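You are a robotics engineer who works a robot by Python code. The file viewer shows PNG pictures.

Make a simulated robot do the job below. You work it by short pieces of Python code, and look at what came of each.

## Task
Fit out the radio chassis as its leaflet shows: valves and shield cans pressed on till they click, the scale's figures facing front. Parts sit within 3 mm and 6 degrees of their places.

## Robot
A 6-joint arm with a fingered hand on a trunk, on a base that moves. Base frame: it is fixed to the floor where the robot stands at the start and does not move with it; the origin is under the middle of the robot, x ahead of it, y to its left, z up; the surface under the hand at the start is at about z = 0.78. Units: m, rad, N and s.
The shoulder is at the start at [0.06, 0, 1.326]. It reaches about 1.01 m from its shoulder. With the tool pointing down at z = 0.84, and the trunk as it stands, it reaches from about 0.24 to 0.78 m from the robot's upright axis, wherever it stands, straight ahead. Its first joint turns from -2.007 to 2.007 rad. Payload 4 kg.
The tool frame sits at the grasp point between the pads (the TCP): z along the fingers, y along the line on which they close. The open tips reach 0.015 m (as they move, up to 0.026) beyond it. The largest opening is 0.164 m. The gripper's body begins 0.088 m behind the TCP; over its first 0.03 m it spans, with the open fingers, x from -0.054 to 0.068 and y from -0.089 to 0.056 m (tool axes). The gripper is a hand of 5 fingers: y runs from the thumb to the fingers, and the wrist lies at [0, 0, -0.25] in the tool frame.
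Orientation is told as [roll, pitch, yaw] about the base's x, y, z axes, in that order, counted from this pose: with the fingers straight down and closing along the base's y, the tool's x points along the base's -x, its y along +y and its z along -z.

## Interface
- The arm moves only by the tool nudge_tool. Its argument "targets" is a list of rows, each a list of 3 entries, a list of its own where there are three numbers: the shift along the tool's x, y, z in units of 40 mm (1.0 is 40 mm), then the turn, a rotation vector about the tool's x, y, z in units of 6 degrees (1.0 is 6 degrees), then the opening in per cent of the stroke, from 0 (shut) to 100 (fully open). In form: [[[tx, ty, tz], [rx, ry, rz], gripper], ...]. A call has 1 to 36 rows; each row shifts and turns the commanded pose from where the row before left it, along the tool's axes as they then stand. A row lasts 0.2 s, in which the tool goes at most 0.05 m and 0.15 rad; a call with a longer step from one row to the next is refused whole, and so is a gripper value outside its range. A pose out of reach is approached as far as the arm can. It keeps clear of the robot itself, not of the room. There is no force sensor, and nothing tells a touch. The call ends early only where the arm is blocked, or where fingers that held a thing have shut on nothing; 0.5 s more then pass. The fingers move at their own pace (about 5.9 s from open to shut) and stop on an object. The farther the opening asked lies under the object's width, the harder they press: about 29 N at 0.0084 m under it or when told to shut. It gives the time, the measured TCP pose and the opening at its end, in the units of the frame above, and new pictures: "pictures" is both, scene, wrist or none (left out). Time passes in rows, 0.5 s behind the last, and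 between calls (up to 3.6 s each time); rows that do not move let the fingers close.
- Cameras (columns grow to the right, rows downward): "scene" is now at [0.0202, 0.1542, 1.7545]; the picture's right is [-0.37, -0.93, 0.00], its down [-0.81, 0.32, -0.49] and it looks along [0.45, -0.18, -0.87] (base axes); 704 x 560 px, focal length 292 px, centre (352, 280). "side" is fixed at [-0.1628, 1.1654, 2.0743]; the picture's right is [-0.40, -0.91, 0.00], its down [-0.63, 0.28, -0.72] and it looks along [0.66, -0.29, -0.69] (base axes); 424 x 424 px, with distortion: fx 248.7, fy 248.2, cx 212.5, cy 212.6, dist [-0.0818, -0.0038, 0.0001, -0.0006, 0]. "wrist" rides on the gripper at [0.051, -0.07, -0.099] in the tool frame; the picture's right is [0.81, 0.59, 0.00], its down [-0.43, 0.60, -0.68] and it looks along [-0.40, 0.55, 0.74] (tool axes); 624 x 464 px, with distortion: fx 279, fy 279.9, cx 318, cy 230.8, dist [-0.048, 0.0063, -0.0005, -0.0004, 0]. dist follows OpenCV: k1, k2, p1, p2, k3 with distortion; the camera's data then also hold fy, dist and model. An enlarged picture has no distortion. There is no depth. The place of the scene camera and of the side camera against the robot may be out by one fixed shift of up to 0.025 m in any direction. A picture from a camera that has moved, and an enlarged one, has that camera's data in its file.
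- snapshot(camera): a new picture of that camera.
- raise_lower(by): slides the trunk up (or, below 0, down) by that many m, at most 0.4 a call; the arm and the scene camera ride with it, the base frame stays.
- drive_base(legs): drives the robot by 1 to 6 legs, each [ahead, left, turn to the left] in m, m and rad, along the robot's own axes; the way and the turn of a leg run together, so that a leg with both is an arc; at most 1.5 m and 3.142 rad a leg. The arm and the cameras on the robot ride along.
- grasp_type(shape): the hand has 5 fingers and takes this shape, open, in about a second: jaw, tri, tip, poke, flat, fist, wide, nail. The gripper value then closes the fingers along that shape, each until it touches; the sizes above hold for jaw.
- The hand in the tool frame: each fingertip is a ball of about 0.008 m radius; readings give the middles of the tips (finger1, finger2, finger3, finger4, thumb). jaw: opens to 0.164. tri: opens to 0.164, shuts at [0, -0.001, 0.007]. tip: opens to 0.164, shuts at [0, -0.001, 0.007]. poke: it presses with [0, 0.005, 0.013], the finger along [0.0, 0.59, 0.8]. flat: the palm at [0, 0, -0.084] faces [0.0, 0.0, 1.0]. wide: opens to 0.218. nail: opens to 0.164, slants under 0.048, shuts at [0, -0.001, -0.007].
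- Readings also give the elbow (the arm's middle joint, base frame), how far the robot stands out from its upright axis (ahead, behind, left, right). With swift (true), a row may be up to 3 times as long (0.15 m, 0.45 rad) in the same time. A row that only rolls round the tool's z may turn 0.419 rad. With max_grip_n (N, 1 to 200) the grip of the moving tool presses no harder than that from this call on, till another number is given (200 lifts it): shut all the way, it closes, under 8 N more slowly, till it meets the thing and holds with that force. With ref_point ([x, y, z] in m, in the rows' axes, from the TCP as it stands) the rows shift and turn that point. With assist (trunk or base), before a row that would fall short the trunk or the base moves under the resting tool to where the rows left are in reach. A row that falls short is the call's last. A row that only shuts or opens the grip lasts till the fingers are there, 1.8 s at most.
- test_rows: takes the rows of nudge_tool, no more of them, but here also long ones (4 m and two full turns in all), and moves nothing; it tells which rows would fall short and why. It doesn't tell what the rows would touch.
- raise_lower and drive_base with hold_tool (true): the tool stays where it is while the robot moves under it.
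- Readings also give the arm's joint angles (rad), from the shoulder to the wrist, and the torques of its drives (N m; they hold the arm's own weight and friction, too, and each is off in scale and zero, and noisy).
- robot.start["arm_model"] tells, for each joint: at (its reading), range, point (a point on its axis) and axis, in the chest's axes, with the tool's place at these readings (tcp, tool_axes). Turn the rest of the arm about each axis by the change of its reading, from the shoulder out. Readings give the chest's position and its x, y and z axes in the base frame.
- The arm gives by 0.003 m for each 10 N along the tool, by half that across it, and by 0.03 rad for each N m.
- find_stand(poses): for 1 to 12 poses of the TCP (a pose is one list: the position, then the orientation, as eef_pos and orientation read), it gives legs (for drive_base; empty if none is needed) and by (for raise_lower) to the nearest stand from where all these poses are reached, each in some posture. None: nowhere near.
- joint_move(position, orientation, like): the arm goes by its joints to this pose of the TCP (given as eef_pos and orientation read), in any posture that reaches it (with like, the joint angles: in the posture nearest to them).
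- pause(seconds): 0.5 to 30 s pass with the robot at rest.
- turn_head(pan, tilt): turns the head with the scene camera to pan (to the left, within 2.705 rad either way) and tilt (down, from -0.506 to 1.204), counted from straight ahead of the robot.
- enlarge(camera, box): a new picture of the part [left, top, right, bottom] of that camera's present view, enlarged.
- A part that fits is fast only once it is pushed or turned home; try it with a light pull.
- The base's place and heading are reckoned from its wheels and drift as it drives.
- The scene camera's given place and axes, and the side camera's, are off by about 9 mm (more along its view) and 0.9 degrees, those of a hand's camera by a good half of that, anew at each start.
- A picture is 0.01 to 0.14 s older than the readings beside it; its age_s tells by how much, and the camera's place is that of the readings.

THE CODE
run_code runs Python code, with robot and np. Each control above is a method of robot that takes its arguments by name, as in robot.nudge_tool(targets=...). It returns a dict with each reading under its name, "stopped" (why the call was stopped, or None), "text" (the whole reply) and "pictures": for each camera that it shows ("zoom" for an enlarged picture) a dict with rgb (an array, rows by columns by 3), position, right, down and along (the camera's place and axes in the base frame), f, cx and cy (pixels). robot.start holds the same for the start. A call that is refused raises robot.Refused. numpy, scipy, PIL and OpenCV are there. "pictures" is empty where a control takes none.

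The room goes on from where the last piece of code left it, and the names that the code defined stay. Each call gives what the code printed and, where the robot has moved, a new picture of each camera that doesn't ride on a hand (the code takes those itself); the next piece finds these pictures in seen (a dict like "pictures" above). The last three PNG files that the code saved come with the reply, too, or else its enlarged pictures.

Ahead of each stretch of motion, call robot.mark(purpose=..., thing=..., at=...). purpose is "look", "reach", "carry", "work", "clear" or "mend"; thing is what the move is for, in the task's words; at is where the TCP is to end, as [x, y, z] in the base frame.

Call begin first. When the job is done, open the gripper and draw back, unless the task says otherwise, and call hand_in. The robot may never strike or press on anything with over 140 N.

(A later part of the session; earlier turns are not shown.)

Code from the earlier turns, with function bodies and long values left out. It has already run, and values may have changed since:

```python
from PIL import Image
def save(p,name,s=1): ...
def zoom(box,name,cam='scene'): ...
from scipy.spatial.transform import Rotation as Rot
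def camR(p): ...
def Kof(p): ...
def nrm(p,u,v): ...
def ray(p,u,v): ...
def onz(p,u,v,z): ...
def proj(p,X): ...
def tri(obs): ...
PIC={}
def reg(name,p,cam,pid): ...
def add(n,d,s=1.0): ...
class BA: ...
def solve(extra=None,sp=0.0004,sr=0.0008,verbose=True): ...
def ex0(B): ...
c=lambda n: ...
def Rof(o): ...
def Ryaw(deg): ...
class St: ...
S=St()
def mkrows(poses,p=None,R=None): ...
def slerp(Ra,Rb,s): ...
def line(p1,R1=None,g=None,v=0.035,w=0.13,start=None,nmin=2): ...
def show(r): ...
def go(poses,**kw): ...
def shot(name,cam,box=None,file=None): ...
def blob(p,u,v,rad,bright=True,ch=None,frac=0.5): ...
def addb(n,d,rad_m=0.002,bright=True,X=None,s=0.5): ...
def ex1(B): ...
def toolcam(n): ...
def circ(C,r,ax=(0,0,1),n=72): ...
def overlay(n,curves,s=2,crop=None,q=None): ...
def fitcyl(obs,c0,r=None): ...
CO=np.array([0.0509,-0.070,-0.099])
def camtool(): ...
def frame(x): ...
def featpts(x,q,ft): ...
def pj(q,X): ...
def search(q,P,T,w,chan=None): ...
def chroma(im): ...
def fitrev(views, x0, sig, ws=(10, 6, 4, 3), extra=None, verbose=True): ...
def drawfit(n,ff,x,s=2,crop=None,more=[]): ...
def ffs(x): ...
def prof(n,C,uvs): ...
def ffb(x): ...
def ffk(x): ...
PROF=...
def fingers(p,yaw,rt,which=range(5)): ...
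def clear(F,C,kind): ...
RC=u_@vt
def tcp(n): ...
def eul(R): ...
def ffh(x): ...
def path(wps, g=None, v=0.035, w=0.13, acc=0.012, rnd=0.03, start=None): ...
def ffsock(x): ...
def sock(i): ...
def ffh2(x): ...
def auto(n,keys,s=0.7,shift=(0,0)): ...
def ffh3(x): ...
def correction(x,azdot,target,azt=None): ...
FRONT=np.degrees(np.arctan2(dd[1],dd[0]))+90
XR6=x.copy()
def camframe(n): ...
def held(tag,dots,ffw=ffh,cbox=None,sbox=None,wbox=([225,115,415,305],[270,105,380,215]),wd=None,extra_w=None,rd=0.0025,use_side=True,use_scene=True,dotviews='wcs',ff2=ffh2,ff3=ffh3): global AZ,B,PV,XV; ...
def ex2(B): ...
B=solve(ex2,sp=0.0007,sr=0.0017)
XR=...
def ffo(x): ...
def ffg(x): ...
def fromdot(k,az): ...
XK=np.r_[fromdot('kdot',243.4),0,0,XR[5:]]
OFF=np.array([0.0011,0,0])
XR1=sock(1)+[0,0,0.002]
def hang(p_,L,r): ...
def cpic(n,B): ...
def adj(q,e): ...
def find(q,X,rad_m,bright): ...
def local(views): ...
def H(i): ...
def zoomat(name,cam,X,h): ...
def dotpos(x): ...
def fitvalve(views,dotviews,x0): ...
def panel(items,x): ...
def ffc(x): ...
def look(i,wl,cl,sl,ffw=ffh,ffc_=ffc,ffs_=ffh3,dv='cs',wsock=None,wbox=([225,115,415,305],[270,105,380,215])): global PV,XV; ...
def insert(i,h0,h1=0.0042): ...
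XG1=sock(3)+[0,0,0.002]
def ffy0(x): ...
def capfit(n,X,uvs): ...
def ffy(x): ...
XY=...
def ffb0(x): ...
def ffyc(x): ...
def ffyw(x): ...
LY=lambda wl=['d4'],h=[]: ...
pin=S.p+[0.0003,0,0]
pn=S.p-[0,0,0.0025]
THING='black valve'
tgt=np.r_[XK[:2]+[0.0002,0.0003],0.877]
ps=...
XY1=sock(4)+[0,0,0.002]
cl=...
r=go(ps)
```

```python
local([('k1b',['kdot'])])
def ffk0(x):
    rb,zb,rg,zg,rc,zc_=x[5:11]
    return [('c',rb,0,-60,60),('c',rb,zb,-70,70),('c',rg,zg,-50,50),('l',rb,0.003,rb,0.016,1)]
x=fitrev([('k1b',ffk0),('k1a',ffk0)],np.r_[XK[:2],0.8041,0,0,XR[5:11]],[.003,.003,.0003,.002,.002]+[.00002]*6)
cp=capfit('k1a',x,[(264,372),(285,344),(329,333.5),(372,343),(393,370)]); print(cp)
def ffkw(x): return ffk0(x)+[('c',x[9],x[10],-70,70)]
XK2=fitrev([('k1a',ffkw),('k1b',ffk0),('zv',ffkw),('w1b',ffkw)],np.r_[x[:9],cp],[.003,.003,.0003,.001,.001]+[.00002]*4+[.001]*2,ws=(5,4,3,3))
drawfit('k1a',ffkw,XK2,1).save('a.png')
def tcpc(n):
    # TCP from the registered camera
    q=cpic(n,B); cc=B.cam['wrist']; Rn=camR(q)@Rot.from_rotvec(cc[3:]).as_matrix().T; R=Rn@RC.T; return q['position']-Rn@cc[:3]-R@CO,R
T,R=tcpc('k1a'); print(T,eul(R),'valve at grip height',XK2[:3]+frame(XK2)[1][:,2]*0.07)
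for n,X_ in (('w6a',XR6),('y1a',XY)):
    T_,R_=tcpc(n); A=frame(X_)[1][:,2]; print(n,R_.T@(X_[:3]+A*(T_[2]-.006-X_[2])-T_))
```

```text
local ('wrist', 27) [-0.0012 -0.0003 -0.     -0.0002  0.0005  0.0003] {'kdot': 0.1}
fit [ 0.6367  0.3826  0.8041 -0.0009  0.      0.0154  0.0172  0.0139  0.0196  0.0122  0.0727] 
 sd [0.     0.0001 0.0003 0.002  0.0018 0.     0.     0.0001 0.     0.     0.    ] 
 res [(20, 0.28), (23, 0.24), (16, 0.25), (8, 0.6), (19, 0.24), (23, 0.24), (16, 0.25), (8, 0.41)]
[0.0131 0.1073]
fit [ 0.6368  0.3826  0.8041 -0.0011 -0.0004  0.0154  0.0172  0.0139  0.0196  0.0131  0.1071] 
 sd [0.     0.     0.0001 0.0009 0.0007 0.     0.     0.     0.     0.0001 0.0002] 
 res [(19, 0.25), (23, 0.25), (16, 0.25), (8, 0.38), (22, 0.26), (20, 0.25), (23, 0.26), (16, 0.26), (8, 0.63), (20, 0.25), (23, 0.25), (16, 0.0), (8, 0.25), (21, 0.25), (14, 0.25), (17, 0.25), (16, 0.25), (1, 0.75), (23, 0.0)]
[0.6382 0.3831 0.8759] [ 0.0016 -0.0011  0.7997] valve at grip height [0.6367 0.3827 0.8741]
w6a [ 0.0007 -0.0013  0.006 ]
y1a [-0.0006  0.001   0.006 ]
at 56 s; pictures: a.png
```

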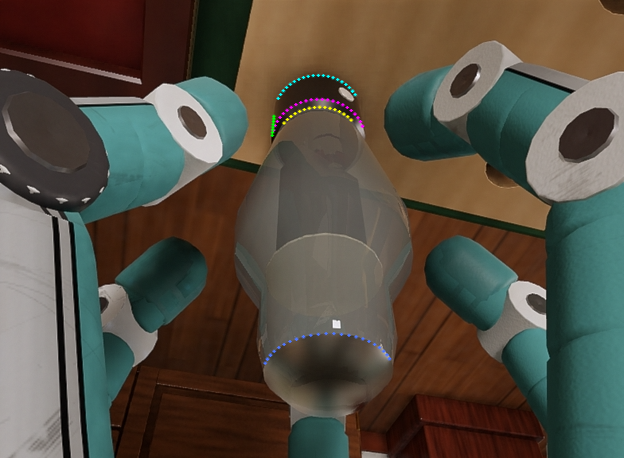

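```python
Tt=np.r_[XK2[:2],T[2]]-R@[0.0007,-0.0017,0]; pg=S.p+np.r_[(Tt-T)[:2],0.0005]; print(pg-S.p)
r=go([(pg,S.R,35),(pg,S.R,0),(pg,S.R,0)])
ft=np.array(r['fingertips']); print(ft,np.hypot(ft[:,0],ft[:,1]))
assert 0.022<np.hypot(ft[:,0],ft[:,1]).mean()<0.032
tg=sock(2)+[0,0,0.071+0.024]
robot.mark(purpose='carry',thing=THING,at=list(map(float,sock(2)+[0,0,0.074])))
ps=path([(np.r_[S.p[:2],0.91],None),(np.r_[S.p[:2]-[0.002,0.01],1.025],Ryaw(25)),(np.r_[tg[:2],1.028]+OFF,Ryaw(-26.5)),(tg+OFF,None)],acc=0.008,rnd=0.035)
cl=[round(float(min(clear(np.r_[fingers(p_-OFF,np.degrees(eul(R_)[2]),0.028),hang(p_,0.092,0.022)],C,k) for p_,R_,g_ in ps)),4) for C,k in((XG1,'s'),(XR1,'s'))]; print(len(ps),cl); assert min(cl)>0.008
r=go([(S.p,S.R,0)]+ps)
shot('k2','wrist',file='b.png'); XV=np.r_[S.p-OFF-[0,0,0.071],0,0,XK2[5:11],np.radians(FRONT)]; PV='k2'
def ffkc(x):
    rb,zb,rg,zg,rc,zc_=x[5:11]
    return [('c',rb,0,-50,50,'chroma'),('c',rg,zg,-50,50)]
def ffks(x): return ffkc(x)+[('c',x[9],x[10],-60,60)]
LK=lambda wl=['d2'],h=[]:look(2,wl,['d1','d2','d3']+h,['d1','d2','d3']+h,ffw=ffkw,ffc_=ffkc,ffs_=ffks,dv='wcs',wsock=['d3'],wbox=([225,105,415,345],[270,90,380,200]))
x=LK(['d2','h2F','h2R'],['h2F'])
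```

```text
[-0.0022  0.0012  0.0005]
t 57.9 pos [0.6363, 0.3843, 0.8766] cmd [0.6359 0.384  0.8765] ori [-0.001, 0.002, 0.8] w 0.0409 stopped None
 q [-0.586, 1.37, 0.0, 0.895, 0.0, 0.874, -1.784] tau [-0.38, -31.37, -0.23, -8.43, -0.14, 0.23, -0.1] chest [0.0028, 0.003, 1.3244]
[[ 0.0257 -0.0079  0.0062]
 [ 0.0167  0.0223  0.0063]
 [-0.0177  0.0227  0.0061]
 [-0.026  -0.0081  0.0057]
 [ 0.0001 -0.0269  0.0059]] [0.0269 0.0279 0.0288 0.0272 0.0269]
18 [0.0242, 0.0141]
t 61.9 pos [0.5917, 0.1492, 0.9357] cmd [0.5926 0.1489 0.9345] ori [-0.005, 0.001, -0.463] w 0.0408 stopped None
 q [-0.271, 0.916, 0.0, 1.667, -0.002, 0.56, -0.836] tau [-0.26, -26.41, -0.41, -5.76, -0.08, 0.2, -0.2] chest [0.0026, 0.0021, 1.3252]
local ('wrist', 29) [-0.0001 -0.     -0.0001  0.0002  0.0002 -0.0006] {'d2': 0.6, 'h2F': 2.3, 'h2R': 5.1, 'd3': 0.5}
local ('scene', 29) [ 0.     -0.      0.     -0.     -0.     -0.0001] {'d1': 0.3, 'd2': 0.7, 'd3': 0.6, 'h2F': 0.9}
local ('side', 29) [ 0.     -0.0001 -0.     -0.     -0.0001  0.0001] {'d1': 0.8, 'd2': 0.4, 'd3': 1.7, 'h2F': 0.3}
fit [ 0.5915  0.147   0.8634 -0.0237  0.0056  0.0154  0.0172  0.0139  0.0196  0.0131  0.1071  2.9885] 
 sd [0.0001 0.     0.0001 0.0011 0.0012 0.     0.     0.     0.     0.     0.     0.0044] 
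 res [(19, 0.26), (20, 0.25), (16, 0.25), (8, 0.13), (22, 0.25), (20, 0.25), (21, 0.25), (16, 0.25), (7, 0.73), 0, (16, 0.51), (15, 0.26), (16, 1.73), (16, 0.13), (20, 1.0)]
 dot res [-0.01  0.48  0.23 -0.23  0.49  0.23] az 171.22751446446674
moved in hand [ 0.     -0.0019 -0.     -0.0237  0.0056] 
ERR [ 0.     -0.0019  0.024 ] tilt [-0.0237  0.0056] az 0.6036038379652098
at 62 s; pictures: scene, side, b.png, a.png
```

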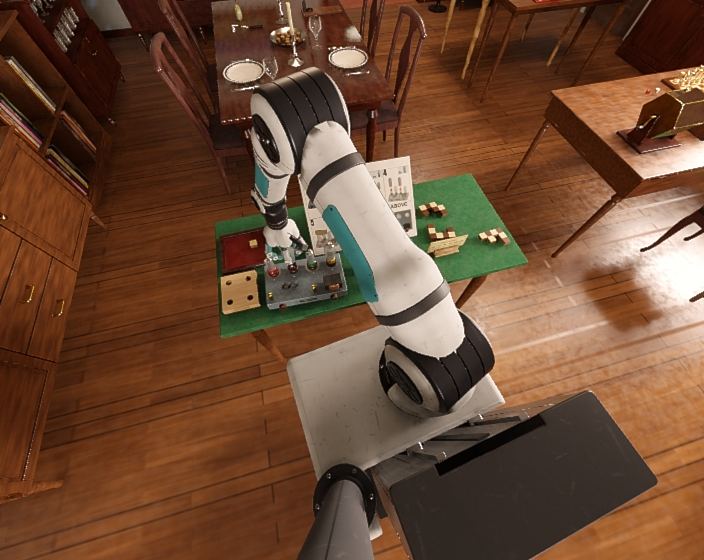

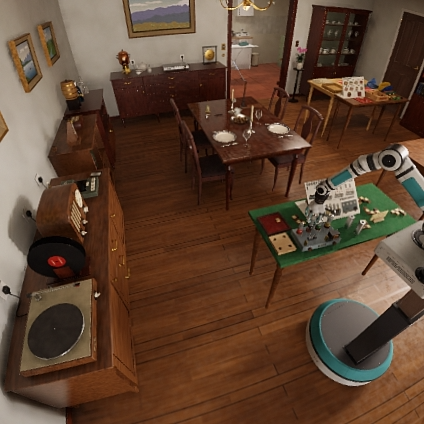

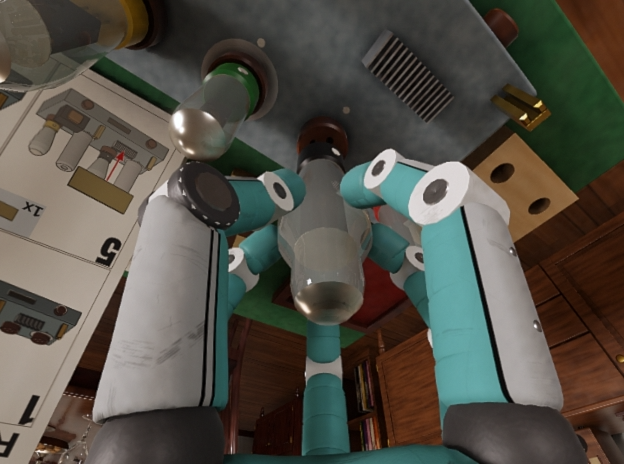

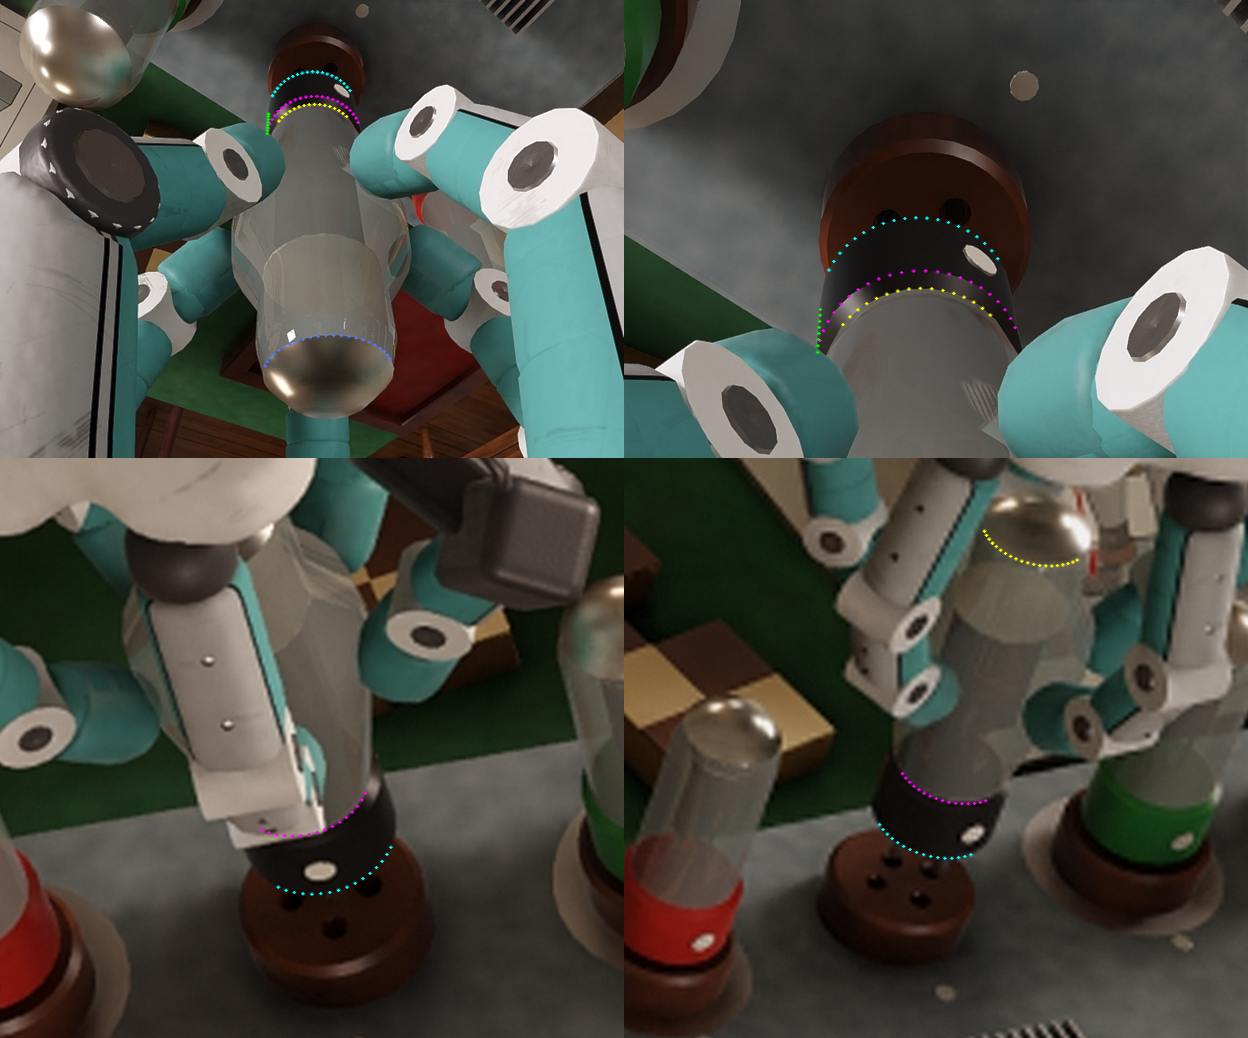

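```python
shot('k2p','wrist',[470,65,575,145],'b.png')
local([('w29b',['d2']),('w29c',['d3'])])
def ffkc(x): return [('c',x[5],0,-50,50,'chroma')]
def ffks(x): return [('c',x[7],x[8],-50,50),('c',x[9],x[10],-60,60)]
XV=fitvalve([('w29a',ffkw),('w29b',ffkw),('c29',ffkc),('s29',ffks)],['w29b','c29','s29'],XV); print(XV[:3]-sock(2))
pa,Ra=correction(XV,np.degrees(XV[11]),sock(2)+[0,0,0.001])
print([[round(float(clear(fingers(pa-OFF,np.degrees(eul(Ra)[2]),rt),C,k)),4) for C,k in((XG1,'s'),(XR1,'s'))] for rt in(0.028,0.036)])
r=insert(2,0.018)
x=LK()
```

```text
local ('wrist', 29) [-0.0001  0.     -0.0002  0.      0.0001 -0.    ] {'d2': 0.1, 'd3': 0.1}
fit [ 0.5914  0.147   0.8635 -0.024   0.0048  0.0154  0.0172  0.0139  0.0196  0.0131  0.1071  2.9894] 
 sd [0.0001 0.     0.0001 0.0012 0.0012 0.     0.     0.     0.     0.     0.     0.0044] 
 res [(19, 0.24), (20, 0.24), (16, 0.12), (8, 0.01), (22, 0.27), (20, 0.26), (21, 0.25), (16, 0.25), (7, 0.49), 0, (16, 0.5), (16, 0.25), (20, 1.26)]
 dot res [-0.04  0.5   0.2  -0.02  0.58  0.36] az 171.28282187113314
[-0.0001 -0.0019  0.024 ]
[[0.0118, 0.0117], [0.0083, 0.0083]]
t 63.6 pos [0.5907, 0.1481, 0.9151] cmd [0.5923 0.1491 0.9147] ori [0.023, 0.005, -0.476] w 0.0408 stopped None
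 q [-0.26, 0.955, 0.0, 1.665, 0.044, 0.51, -0.869] tau [0.06, -26.18, -0.15, -5.51, -0.16, 0.17, -0.2] chest [0.0026, 0.0021, 1.3252]
local ('wrist', 30) [ 0.0003  0.0006 -0.0002  0.0003 -0.0002  0.0002] {'d2': 0.1, 'd3': 0.2}
local ('scene', 30) [-0.     -0.      0.     -0.0001 -0.      0.    ] {'d1': 0.4, 'd2': 0.9, 'd3': 0.6}
local ('side', 30) [ 0.0001 -0.     -0.      0.0001 -0.0001  0.0001] {'d1': 0.6, 'd2': 0.6, 'd3': 1.1}
fit [ 0.5915  0.1487  0.8437  0.0071 -0.0047  0.0154  0.0172  0.0139  0.0196  0.0131  0.1071  2.9692] 
 sd [0.0001 0.0001 0.0002 0.0011 0.0013 0.     0.     0.     0.     0.     0.     0.0043] 
 res [(19, 0.24), (23, 0.25), (16, 0.25), (8, 0.86), (23, 0.27), (20, 0.25), (23, 0.25), (15, 0.25), (8, 0.98), 0, (16, 0.25), (16, 0.74), (20, 1.77)]
 dot res [ 0.03  0.33  0.28 -0.23  0.45  1.31] az 170.12181939364348
moved in hand [ 0.0001  0.0003  0.      0.0056 -0.0009] 
ERR [-0.     -0.0002  0.0042] tilt [ 0.0071 -0.0047] az -0.5020912328580494
at 64 s; pictures: scene, side, b.png, a.png
```

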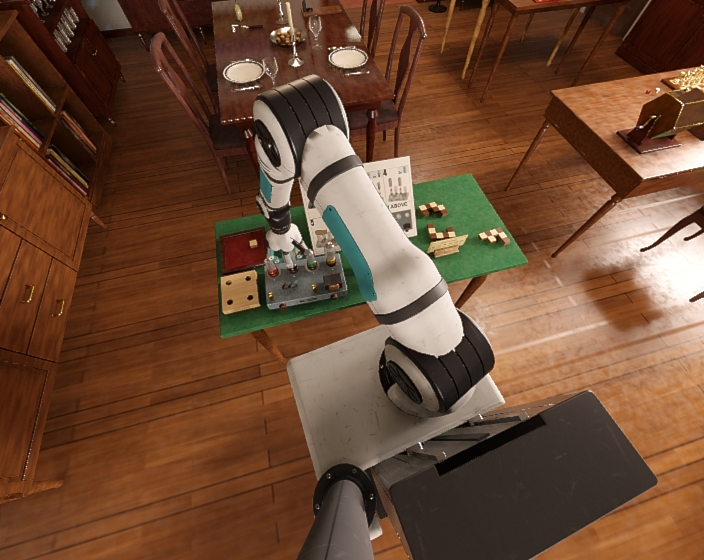

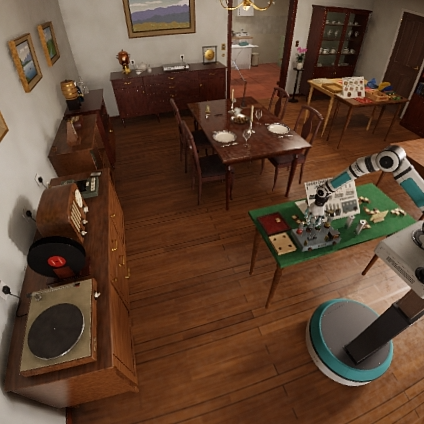

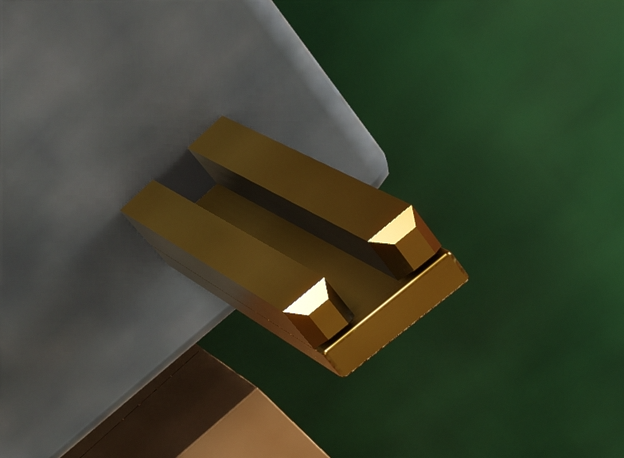

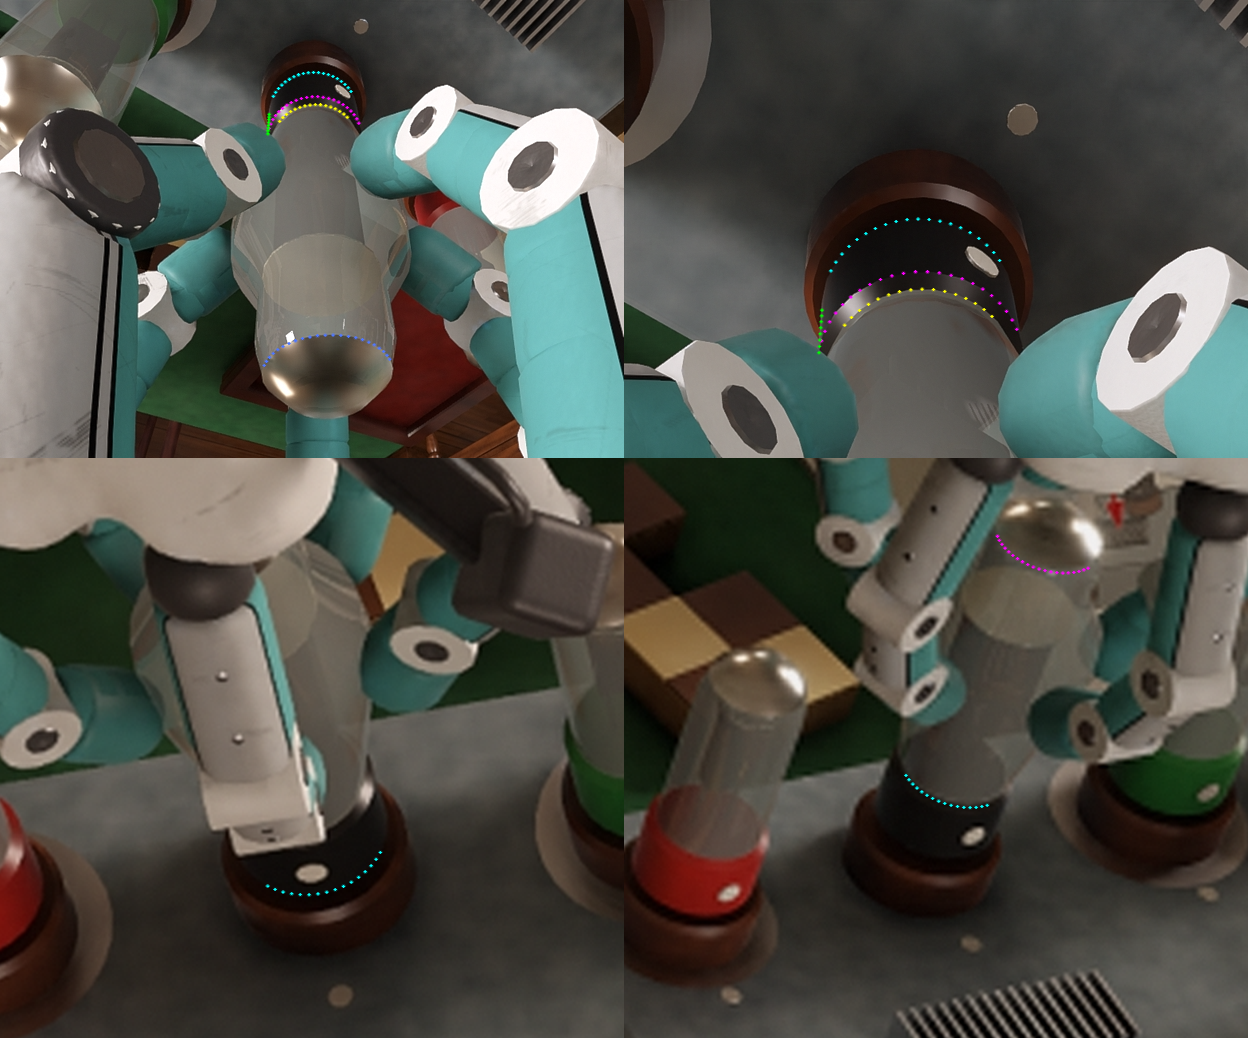

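```python
pin=S.p.copy()
r=go([(pin-[0,0,d],S.R,0) for d in(0.002,0.005,0.008,0.011,0.014)])
x=LK()
r=go([(pin-[0,0,d],S.R,0) for d in(0.009,0.004,0.001,-0.0003)])
x=LK()
```

```text
t 64.8 pos [0.5902, 0.1485, 0.9127] cmd [0.5923 0.1491 0.9007] ori [0.024, 0.002, -0.479] w 0.0416 stopped None
 q [-0.262, 0.969, 0.0, 1.649, 0.042, 0.51, -0.866] tau [-0.18, -11.2, -0.45, -1.45, -0.32, -0.59, -0.18] chest [-0.0002, 0.0017, 1.3258]
local ('wrist', 31) [ 0.0007  0.0005 -0.0005  0.0002 -0.0003  0.0003] {'d2': 0.3, 'd3': 0.3}
local ('scene', 31) [ 0.     -0.     -0.     -0.0001 -0.      0.0002] {'d1': 0.5, 'd2': 0.1, 'd3': 0.5}
local ('side', 31) [ 0.0001 -0.     -0.      0.     -0.0001  0.0001] {'d1': 0.6, 'd2': 0.6, 'd3': 1.0}
fit [ 0.5916  0.1493  0.842  -0.001   0.0006  0.0154  0.0172  0.0139  0.0196  0.0131  0.1071  2.9718] 
 sd [0.0001 0.     0.0001 0.001  0.0012 0.     0.     0.     0.     0.     0.     0.0039] 
 res [(19, 0.24), (22, 0.25), (16, 0.25), (8, 1.02), (23, 0.04), (20, 0.25), (23, 0.27), (16, 0.23), (8, 1.55), 0, (16, 0.13), (16, 0.23), (20, 1.24)]
 dot res [-0.01  0.19  0.12  0.08  0.26  0.25] az 170.27416824756068
moved in hand [-0.0005 -0.0001  0.0007 -0.0096  0.0101] 
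ERR [0.0001 0.0004 0.0025] tilt [-0.001   0.0006] az -0.3497423789408458
t 65.7 pos [0.5926, 0.1484, 0.9149] cmd [0.5923 0.1491 0.915 ] ori [0.019, 0.007, -0.48] w 0.0414 stopped None
 q [-0.262, 0.958, 0.0, 1.66, 0.042, 0.513, -0.864] tau [-1.28, -27.69, -0.05, -5.98, -0.17, 0.35, -0.13] chest [0.0029, 0.0025, 1.3259]
local ('wrist', 32) [ 0.      0.0003  0.0001  0.0003 -0.0001 -0.0002] {'d2': 0.2, 'd3': 0.1}
local ('scene', 32) [ 0.      0.     -0.     -0.0001  0.      0.0003] {'d1': 0.6, 'd2': 0.3, 'd3': 1.4}
local ('side', 32) [ 0.0001 -0.     -0.      0.     -0.0001  0.0001] {'d1': 0.6, 'd2': 0.7, 'd3': 1.1}
fit [ 0.5916  0.1492  0.842  -0.0029  0.0003  0.0154  0.0172  0.0139  0.0196  0.0131  0.1071  2.97  ] 
 sd [0.0001 0.     0.0001 0.001  0.0012 0.     0.     0.     0.     0.     0.     0.0041] 
 res [(19, 0.23), (23, 0.25), (16, 0.25), (8, 0.98), (23, 0.23), (20, 0.26), (23, 0.25), (16, 0.25), (8, 1.22), 0, (16, 0.24), (16, 0.24), (20, 1.24)]
 dot res [-0.01  0.31  0.32  0.09  0.24  0.29] az 170.1706458443333
moved in hand [ 0.0004 -0.     -0.0008  0.0019 -0.0069] 
ERR [0.0001 0.0003 0.0025] tilt [-0.0029  0.0003] az -0.45326478216821897
at 66 s; pictures: scene, side, a.png
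```

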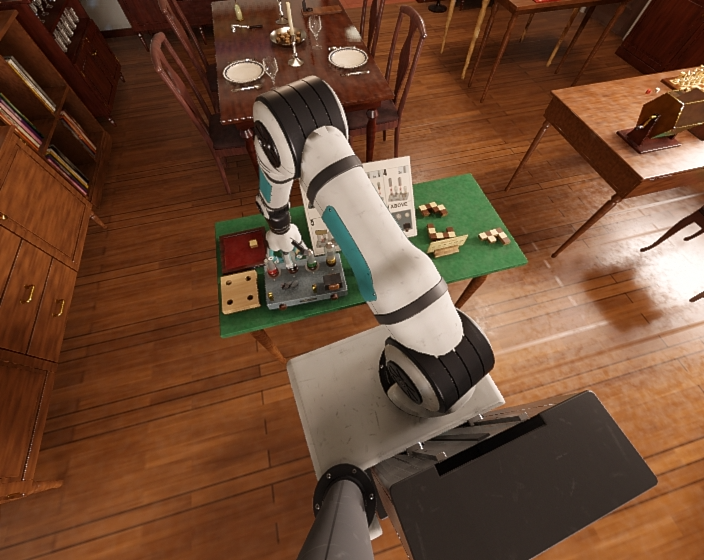

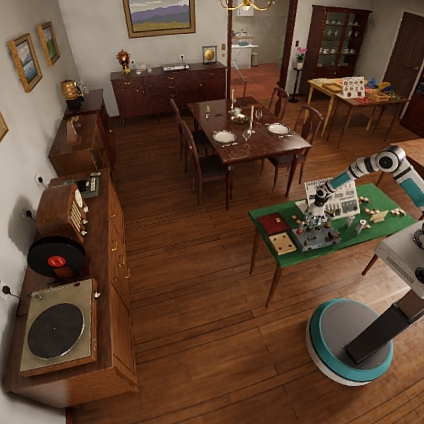

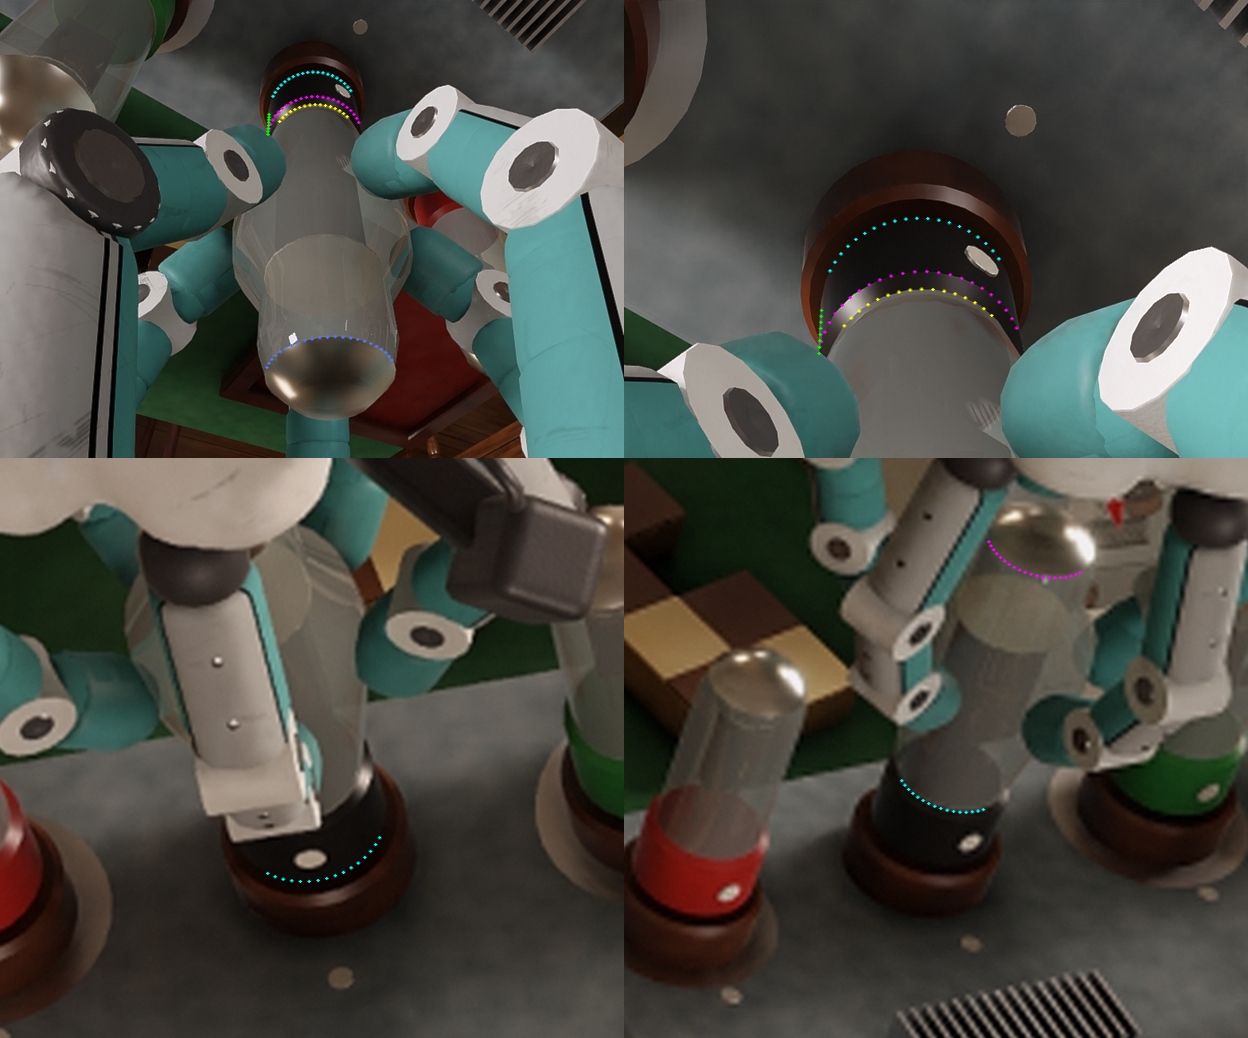

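```python
print(B.X['canA'],B.X['canB'],B.X['d1'],sock(1))
# can: origin at the middle of the top; rh hole, rt flat top, rb body, L length
def ffcan(x):
    rh,rt,rb,L=x[5:9]
    return [('c',rh,0,-180,174),('c',rt,0,-180,174),('l',rb,-L+.01,rb,-.01,1),('l',rb,-L+.01,rb,-.01,-1),('c',rb,-L,-60,60,'chroma')]
q=cpic('w0b',B)
print(np.linalg.norm(onz(q,406,220,B.X['canB'][2])-B.X['canB']),np.linalg.norm(onz(q,373,221,B.X['canB'][2])-B.X['canB']),prof('w0b',B.X['canB'],[(279,100),(398,130),(280,200),(412,200)]))
XB=fitrev([('w0b',ffcan),('zcan',ffcan)],np.r_[B.X['canB'],0,0,.008,.019,.0225,.106],[.002]*3+[.001]*2+[.003]*4,ws=(8,5,4,3))
XA=fitrev([('w0b',ffcan),('zcan',ffcan)],np.r_[B.X['canA'],0,0,XB[5:]],[.002]*3+[.001]*2+[.003]*4,ws=(5,4,3))
drawfit('w0b',ffcan,XB,2,[150,20,450,440],more=[featpts(XA,q,ft)[0] for ft in ffcan(XA)]).save('a.png')
drawfit('zcan',ffcan,XB,2,[80,60,450,490]).save('b.png')
save(shot('lf4','side',[325,172,360,207]),'c.png')
```

```text
[ 0.5289 -0.1576  0.8887] [ 0.4587 -0.1858  0.8887] [0.5743 0.2231 0.8249] [0.603  0.2181 0.8394]
0.018050023259412958 0.007909432069992683 [(0.021, -0.0095), (0.0214, 0.0346), (0.0207, 0.074), (0.0205, 0.0862)]
fit [ 0.4587 -0.1857  0.8889 -0.002  -0.0002  0.0078  0.018   0.0209  0.1101] 
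 sd [0.     0.     0.0001 0.001  0.0008 0.     0.     0.0001 0.0003] 
 res [(59, 0.24), (59, 0.28), (8, 0.24), (8, 0.26), (20, 0.26), (59, 0.24), (59, 0.22), (8, 0.75), (8, 0.5), (20, 0.25)]
fit [ 0.5288 -0.1576  0.8891 -0.0017 -0.0001  0.0077  0.0181  0.0209  0.1097] 
 sd [0.0001 0.     0.0001 0.0011 0.0009 0.     0.     0.0001 0.0003] 
 res [(59, 0.22), (57, 0.41), (8, 0.12), (8, 0.22), (20, 0.27), (59, 0.23), (59, 0.28), (8, 0.27), (8, 0.36), (20, 0.28)]
at 66 s; pictures: a.png, b.png, c.png
```

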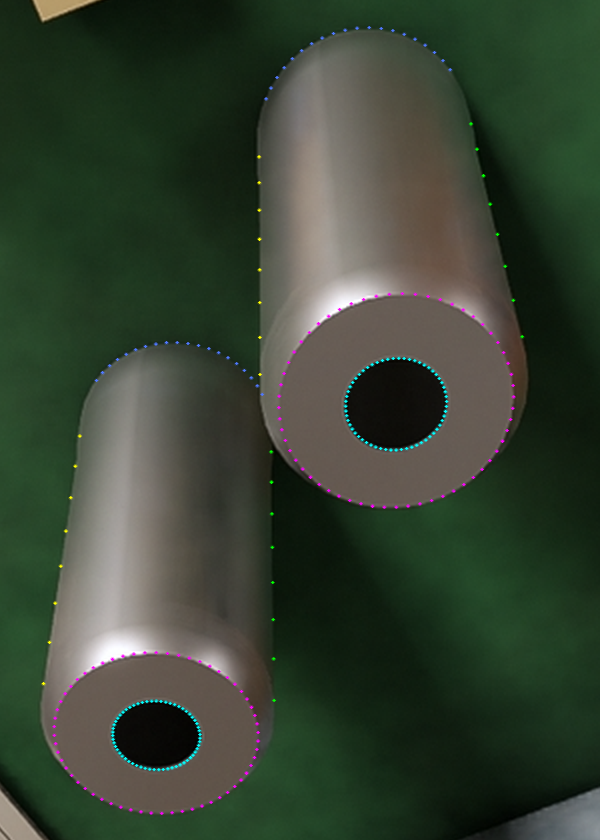

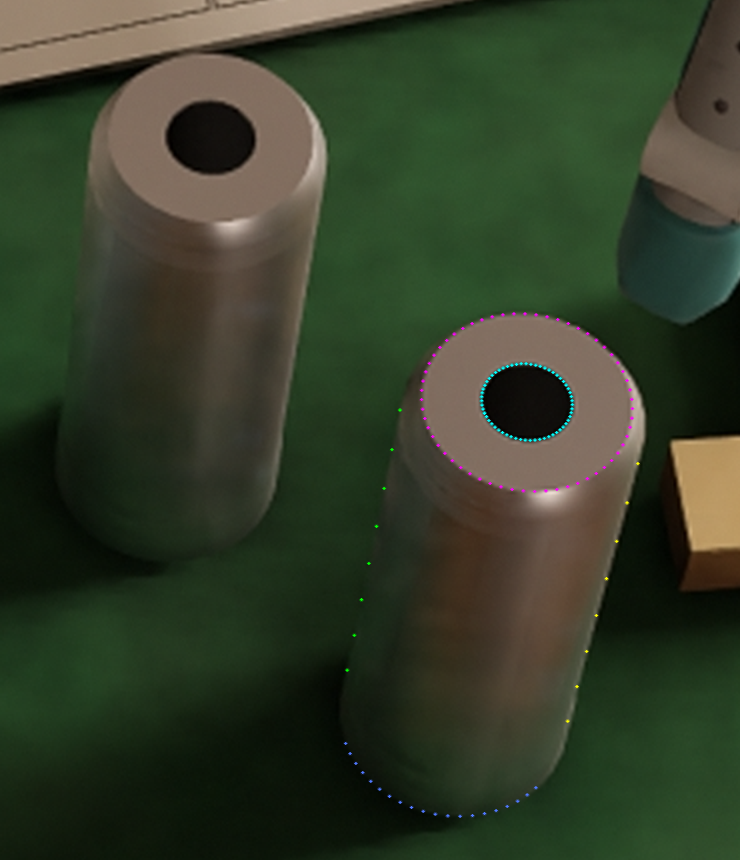

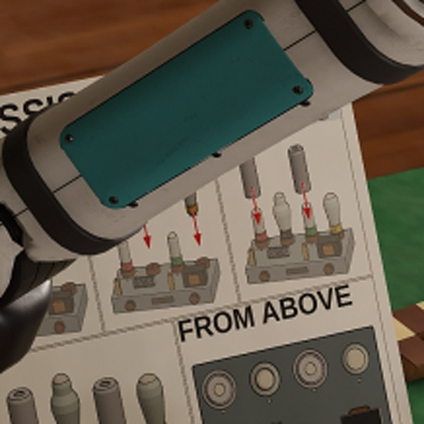

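```python
PROF['c']=[(0,.021),(.106,.021),(.11,.018)]
XK1=sock(2)+[0,0,0.0015]; XY1=sock(4)+[0,0,0.0015]
for z in (0.920,0.924,0.928):
    print('z',z)
    for yaw in (-36,-30,-26,-22,-18,-14,-9,-4,0,4,8,12):
        print(' ',yaw,'can3',[[round(float(clear(fingers([*sock(3)[:2],z],yaw,rt),C,k)),4) for C,k in((XK1,'k'),(XY1,'y'))] for rt in(0.026,0.034)],'can1',[round(float(clear(fingers([*sock(1)[:2],z],yaw,rt),XK1,'k')),4) for rt in(0.026,0.034)],'pickA',round(float(clear(fingers([*XA[:2],z-.0455],yaw,.036),XB[:3]-[0,0,.11],'c')),4))
```

```text
z 0.92
  -36 can3 [[-0.003, 0.0104], [-0.0056, 0.0077]] can1 [0.009, 0.0071] pickA 0.0117
  -30 can3 [[0.0005, 0.0074], [-0.0016, 0.004]] can1 [0.0044, 0.0024] pickA 0.0131
  -26 can3 [[0.0034, 0.0057], [0.0014, 0.0019]] can1 [0.0014, -0.0006] pickA 0.01
  -22 can3 [[0.0065, 0.0043], [0.0046, 0.0]] can1 [-0.0012, -0.0035] pickA 0.0069
  -18 can3 [[0.0095, 0.0032], [0.0075, -0.0015]] can1 [-0.0033, -0.006] pickA 0.0041
  -14 can3 [[0.0126, 0.0024], [0.0098, -0.0025]] can1 [-0.0047, -0.0076] pickA 0.0016
  -9 can3 [[0.015, 0.0021], [0.0126, -0.0029]] can1 [-0.0052, -0.0083] pickA -0.0011
  -4 can3 [[0.0121, 0.0025], [0.0095, -0.0024]] can1 [-0.0044, -0.0074] pickA -0.003
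  0 can3 [[0.009, 0.0033], [0.0072, -0.0013]] can1 [-0.0029, -0.0055] pickA -0.0039
  4 can3 [[0.006, 0.0045], [0.0041, 0.0003]] can1 [-0.0007, -0.0029] pickA -0.0042
  8 can3 [[0.0029, 0.006], [0.0009, 0.0023]] can1 [0.002, -0.0] pickA -0.0039
  12 can3 [[0.0, 0.0077], [-0.002, 0.0044]] can1 [0.005, 0.003] pickA -0.003
z 0.924
  -36 can3 [[-0.0012, 0.0123], [-0.0043, 0.0092]] can1 [0.0099, 0.0081] pickA 0.0125
  -30 can3 [[0.0019, 0.0093], [-0.0005, 0.0059]] can1 [0.0056, 0.0033] pickA 0.0138
  -26 can3 [[0.0046, 0.0076], [0.0024, 0.0038]] can1 [0.0028, 0.0004] pickA 0.0108
  -22 can3 [[0.0075, 0.0062], [0.0054, 0.0019]] can1 [0.0004, -0.0024] pickA 0.0079
  -18 can3 [[0.0105, 0.0051], [0.0086, 0.0004]] can1 [-0.0015, -0.0046] pickA 0.0053
  -14 can3 [[0.0135, 0.0043], [0.0113, -0.0006]] can1 [-0.0028, -0.006] pickA 0.0029
  -9 can3 [[0.0167, 0.004], [0.0138, -0.001]] can1 [-0.0033, -0.0066] pickA 0.0006
  -4 can3 [[0.013, 0.0044], [0.011, -0.0004]] can1 [-0.0026, -0.0058] pickA -0.001
  0 can3 [[0.01, 0.0052], [0.0081, 0.0007]] can1 [-0.0012, -0.0042] pickA -0.0017
  4 can3 [[0.007, 0.0064], [0.0049, 0.0022]] can1 [0.0008, -0.0018] pickA -0.002
  8 can3 [[0.0042, 0.0079], [0.0019, 0.0042]] can1 [0.0033, 0.001] pickA -0.0017
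  12 can3 [[0.0016, 0.0096], [-0.001, 0.0062]] can1 [0.0061, 0.004] pickA -0.0009
z 0.928
  -36 can3 [[0.0007, 0.0142], [-0.0029, 0.0108]] can1 [0.011, 0.0088] pickA 0.0137
  -30 can3 [[0.0035, 0.0112], [0.0006, 0.0078]] can1 [0.0068, 0.0044] pickA 0.015
  -26 can3 [[0.0059, 0.0095], [0.0035, 0.0058]] can1 [0.0043, 0.0015] pickA 0.0121
  -22 can3 [[0.0086, 0.0081], [0.0063, 0.0038]] can1 [0.0021, -0.0011] pickA 0.0094
  -18 can3 [[0.0115, 0.007], [0.0094, 0.0024]] can1 [0.0004, -0.0033] pickA 0.007
  -14 can3 [[0.0143, 0.0063], [0.0126, 0.0015]] can1 [-0.0007, -0.0046] pickA 0.0048
  -9 can3 [[0.0175, 0.006], [0.0152, 0.0011]] can1 [-0.0012, -0.0052] pickA 0.0027
  -4 can3 [[0.0138, 0.0064], [0.0121, 0.0016]] can1 [-0.0005, -0.0044] pickA 0.0013
  0 can3 [[0.011, 0.0071], [0.0089, 0.0026]] can1 [0.0007, -0.0029] pickA 0.0006
  4 can3 [[0.0082, 0.0083], [0.0058, 0.0041]] can1 [0.0025, -0.0006] pickA 0.0003
  8 can3 [[0.0055, 0.0098], [0.003, 0.0061]] can1 [0.0048, 0.0021] pickA 0.0006
  12 can3 [[0.0032, 0.0115], [0.0002, 0.0081]] can1 [0.0073, 0.0049] pickA 0.0013
at 66 s; pictures: none, as the robot has not moved
```

```python
robot.mark(purpose='clear',thing='black valve',at=[float(S.p[0]),float(S.p[1]),0.995])
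pn=S.p-[0,0,0.0025]
r=go([(pn,S.R,0),(pn,S.R,36)])
print(r['fingertips'])
THING='shield can'
tgt=np.r_[XA[:2],0.881]-Ryaw(-40)@[0.0005,-0.001,0]
robot.mark(purpose='reach',thing=THING,at=list(map(float,tgt)))
ps=path([(np.r_[S.p[:2],1.0],None),(np.r_[tgt[:2],0.97]+OFF,Ryaw(-40)),(tgt+OFF-[0,0,.0015],None)],acc=0.008,rnd=0.03,g=36)
CA=XA[:3]-[0,0,.11]; CB=XB[:3]-[0,0,.11]
cl=[round(float(min(clear(fingers(p_-OFF,np.degrees(eul(R_)[2]),0.037),C,k) for p_,R_,g_ in ps)),4) for C,k in((XK1,'k'),(XY1,'y'),(XG1,'s'),(CA,'c'),(CB,'c'))]; print(len(ps),cl)
assert r['grip_width']>0.055 and min(cl)>0.004
r=go(ps)
p=shot('a1','wrist',file='b.png'); p=shot('a1a','wrist',[225,100,415,300]); T,R=tcp('a1'); print(T)
def ffcw(x):
    rh,rt,rb,L=x[5:9]
    return [('c',rh,0,-180,174),('c',rt,0,-180,174),('c',rb,-L,-60,60,'chroma')]
x=fitrev([('a1a',ffcw)],XA,[.003,.003,.003,.005,.005]+[.00001]*4,ws=(14,10,6,4,3))
drawfit('a1a',ffcw,x,1).save('a.png'); print('can in tool',R.T@(x[:3]-T))
```

```text
t 67.2 pos [0.5931, 0.1486, 0.9149] cmd [0.5923 0.1491 0.9125] ori [0.022, 0.006, -0.479] w 0.0602 stopped None
 q [-0.262, 0.96, 0.0, 1.658, 0.042, 0.51, -0.867] tau [-0.51, -25.89, -0.23, -5.21, -0.12, 0.16, -0.13] chest [0.0029, 0.0019, 1.3253]
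[[0.0363, -0.0124, 0.0067], [0.0233, 0.0307, 0.0063], [-0.0221, 0.0293, 0.0069], [-0.0361, -0.0116, 0.0053], [0.0, -0.0374, 0.0072]]
18 [0.0049, 0.0301, 0.01, 0.006, 0.0103]
t 71.9 pos [0.5293, -0.1583, 0.8807] cmd [ 0.5309 -0.1571  0.8795] ori [-0.003, 0.002, -0.697] w 0.0601 stopped None
 q [0.326, 0.962, 0.0, 1.812, 0.0, 0.368, -1.203] tau [-0.65, -24.62, -0.04, -4.05, -0.14, 0.17, -0.13] chest [0.0016, -0.0001, 1.3261]
[ 0.5309 -0.1584  0.8802]
fit [ 0.5289 -0.1564  0.889  -0.0032  0.0019  0.0077  0.0181  0.0209  0.1097] 
 sd [0.0002 0.0001 0.0002 0.0018 0.0014 0.     0.     0.     0.    ] 
 res [(59, 0.48), (59, 0.24), (10, 0.23)]
can in tool [ 0.0028  0.0003 -0.0088]
at 72 s; pictures: scene, side, b.png, a.png
```

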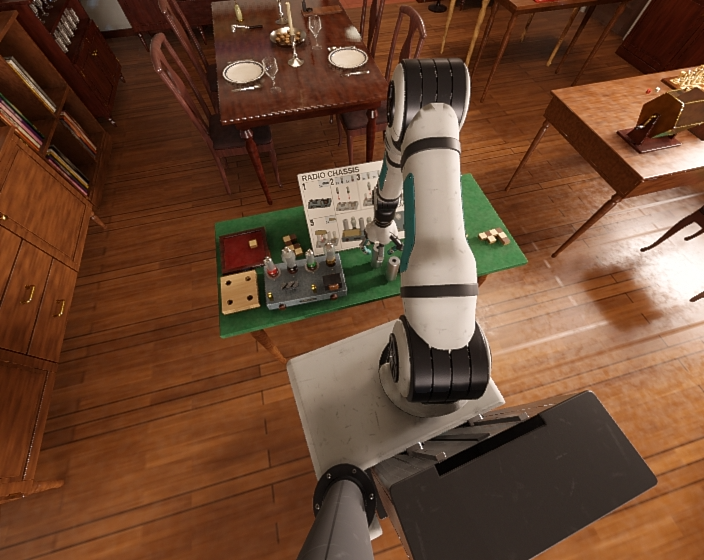

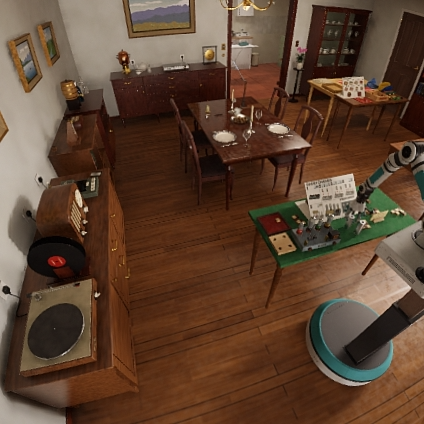

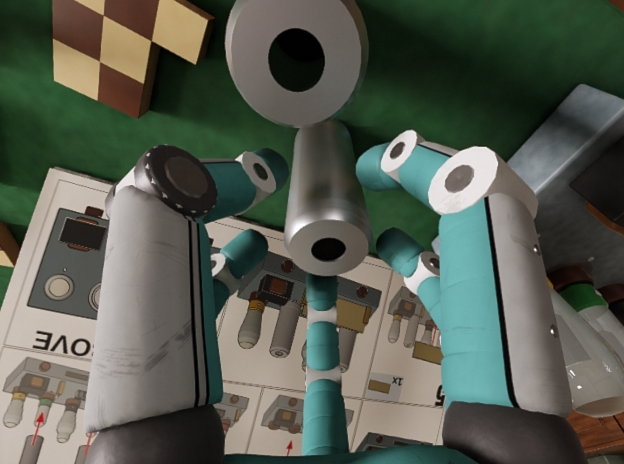

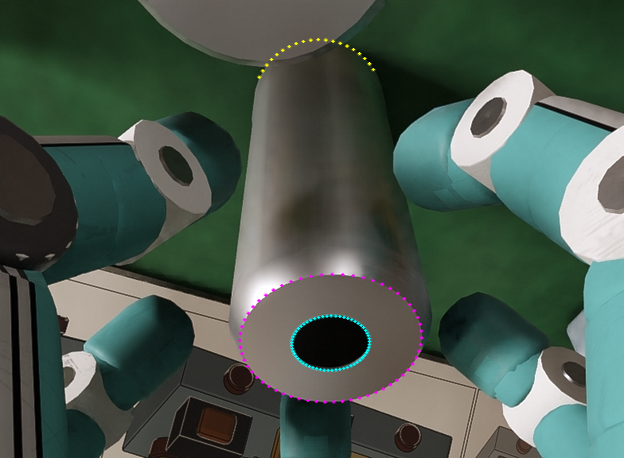

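```python
d=R@np.r_[(R.T@(x[:3]-T))[:2]-[0.0005,-0.001],0]; pg=S.p+np.r_[d[:2],0]; print(d)
r=go([(pg,S.R,34),(pg,S.R,0),(pg,S.R,0)])
ft=np.array(r['fingertips']); print(ft,np.hypot(ft[:,0],ft[:,1]))
assert 0.021<np.hypot(ft[:,0],ft[:,1]).mean()<0.030
tg=np.r_[sock(1)[:2],1.034]
robot.mark(purpose='carry',thing=THING,at=list(map(float,np.r_[sock(1)[:2],0.926])))
ps=path([(np.r_[S.p[:2],0.93],None),(np.r_[S.p[:2]+[0.008,0.04],1.08],None),(np.r_[tg[:2],1.08]+OFF,Ryaw(-42)),(tg+OFF,None)],acc=0.008,rnd=0.035)
def hangc(p_): return np.array([[p_[0]+.02*np.cos(a),p_[1]+.02*np.sin(a),p_[2]-d,0.001] for a in np.linspace(0,6.28,13) for d in(0.102,0.08,0.05)])
cl=[round(float(min(clear(np.r_[fingers(p_-OFF,np.degrees(eul(R_)[2]),0.027),hangc(p_)],C,k) for p_,R_,g_ in ps)),4) for C,k in((XK1,'k'),(XY1,'y'),(XR1,'s'),(CB,'c'))]; print(len(ps),cl); assert min(cl)>0.008
r=go([(S.p,S.R,0)]+ps)
shot('a2','wrist',file='b.png'); shot('a2a','wrist',[225,85,415,295],'a.png'); T,R=tcp('a2')
zoomat('a2c','scene',T-[0,0,.09],45); zoomat('a2s','side',T-[0,0,.09],25)
im=Image.new('RGB',(704+424,560)); im.paste(Image.fromarray(PIC['a2c'][0]['rgb']),(0,0)); im.paste(Image.fromarray(PIC['a2s'][0]['rgb']),(704,0)); im.save('c.png')
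```

```text
[-0.0009  0.0025  0.    ]
t 73.9 pos [0.5283, -0.1544, 0.8806] cmd [ 0.53   -0.1547  0.8795] ori [-0.003, 0.002, -0.697] w 0.0377 stopped None
 q [0.321, 0.962, 0.0, 1.815, 0.0, 0.365, -1.196] tau [-0.51, -24.48, -0.6, -4.17, -0.13, 0.24, -0.16] chest [0.0016, -0.0001, 1.3261]
[[ 0.0246 -0.0074  0.0062]
 [ 0.0142  0.0214  0.006 ]
 [-0.0158  0.0223  0.0062]
 [-0.0258 -0.0076  0.0055]
 [-0.0008 -0.0255  0.0059]] [0.0257 0.0257 0.0273 0.0269 0.0255]
21 [0.0211, 0.038, 0.0164, 0.0143]
t 79.3 pos [0.604, 0.2183, 1.0349] cmd [0.6041 0.2181 1.034 ] ori [-0.001, -0.002, -0.733] w 0.0377 stopped None
 q [-0.382, 0.773, 0.0, 1.602, -0.003, 0.766, -0.454] tau [-0.29, -25.71, -0.35, -7.5, -0.1, 0.21, -0.22] chest [0.0016, 0.0019, 1.3264]
at 79 s; pictures: scene, side, b.png, a.png, c.png
```

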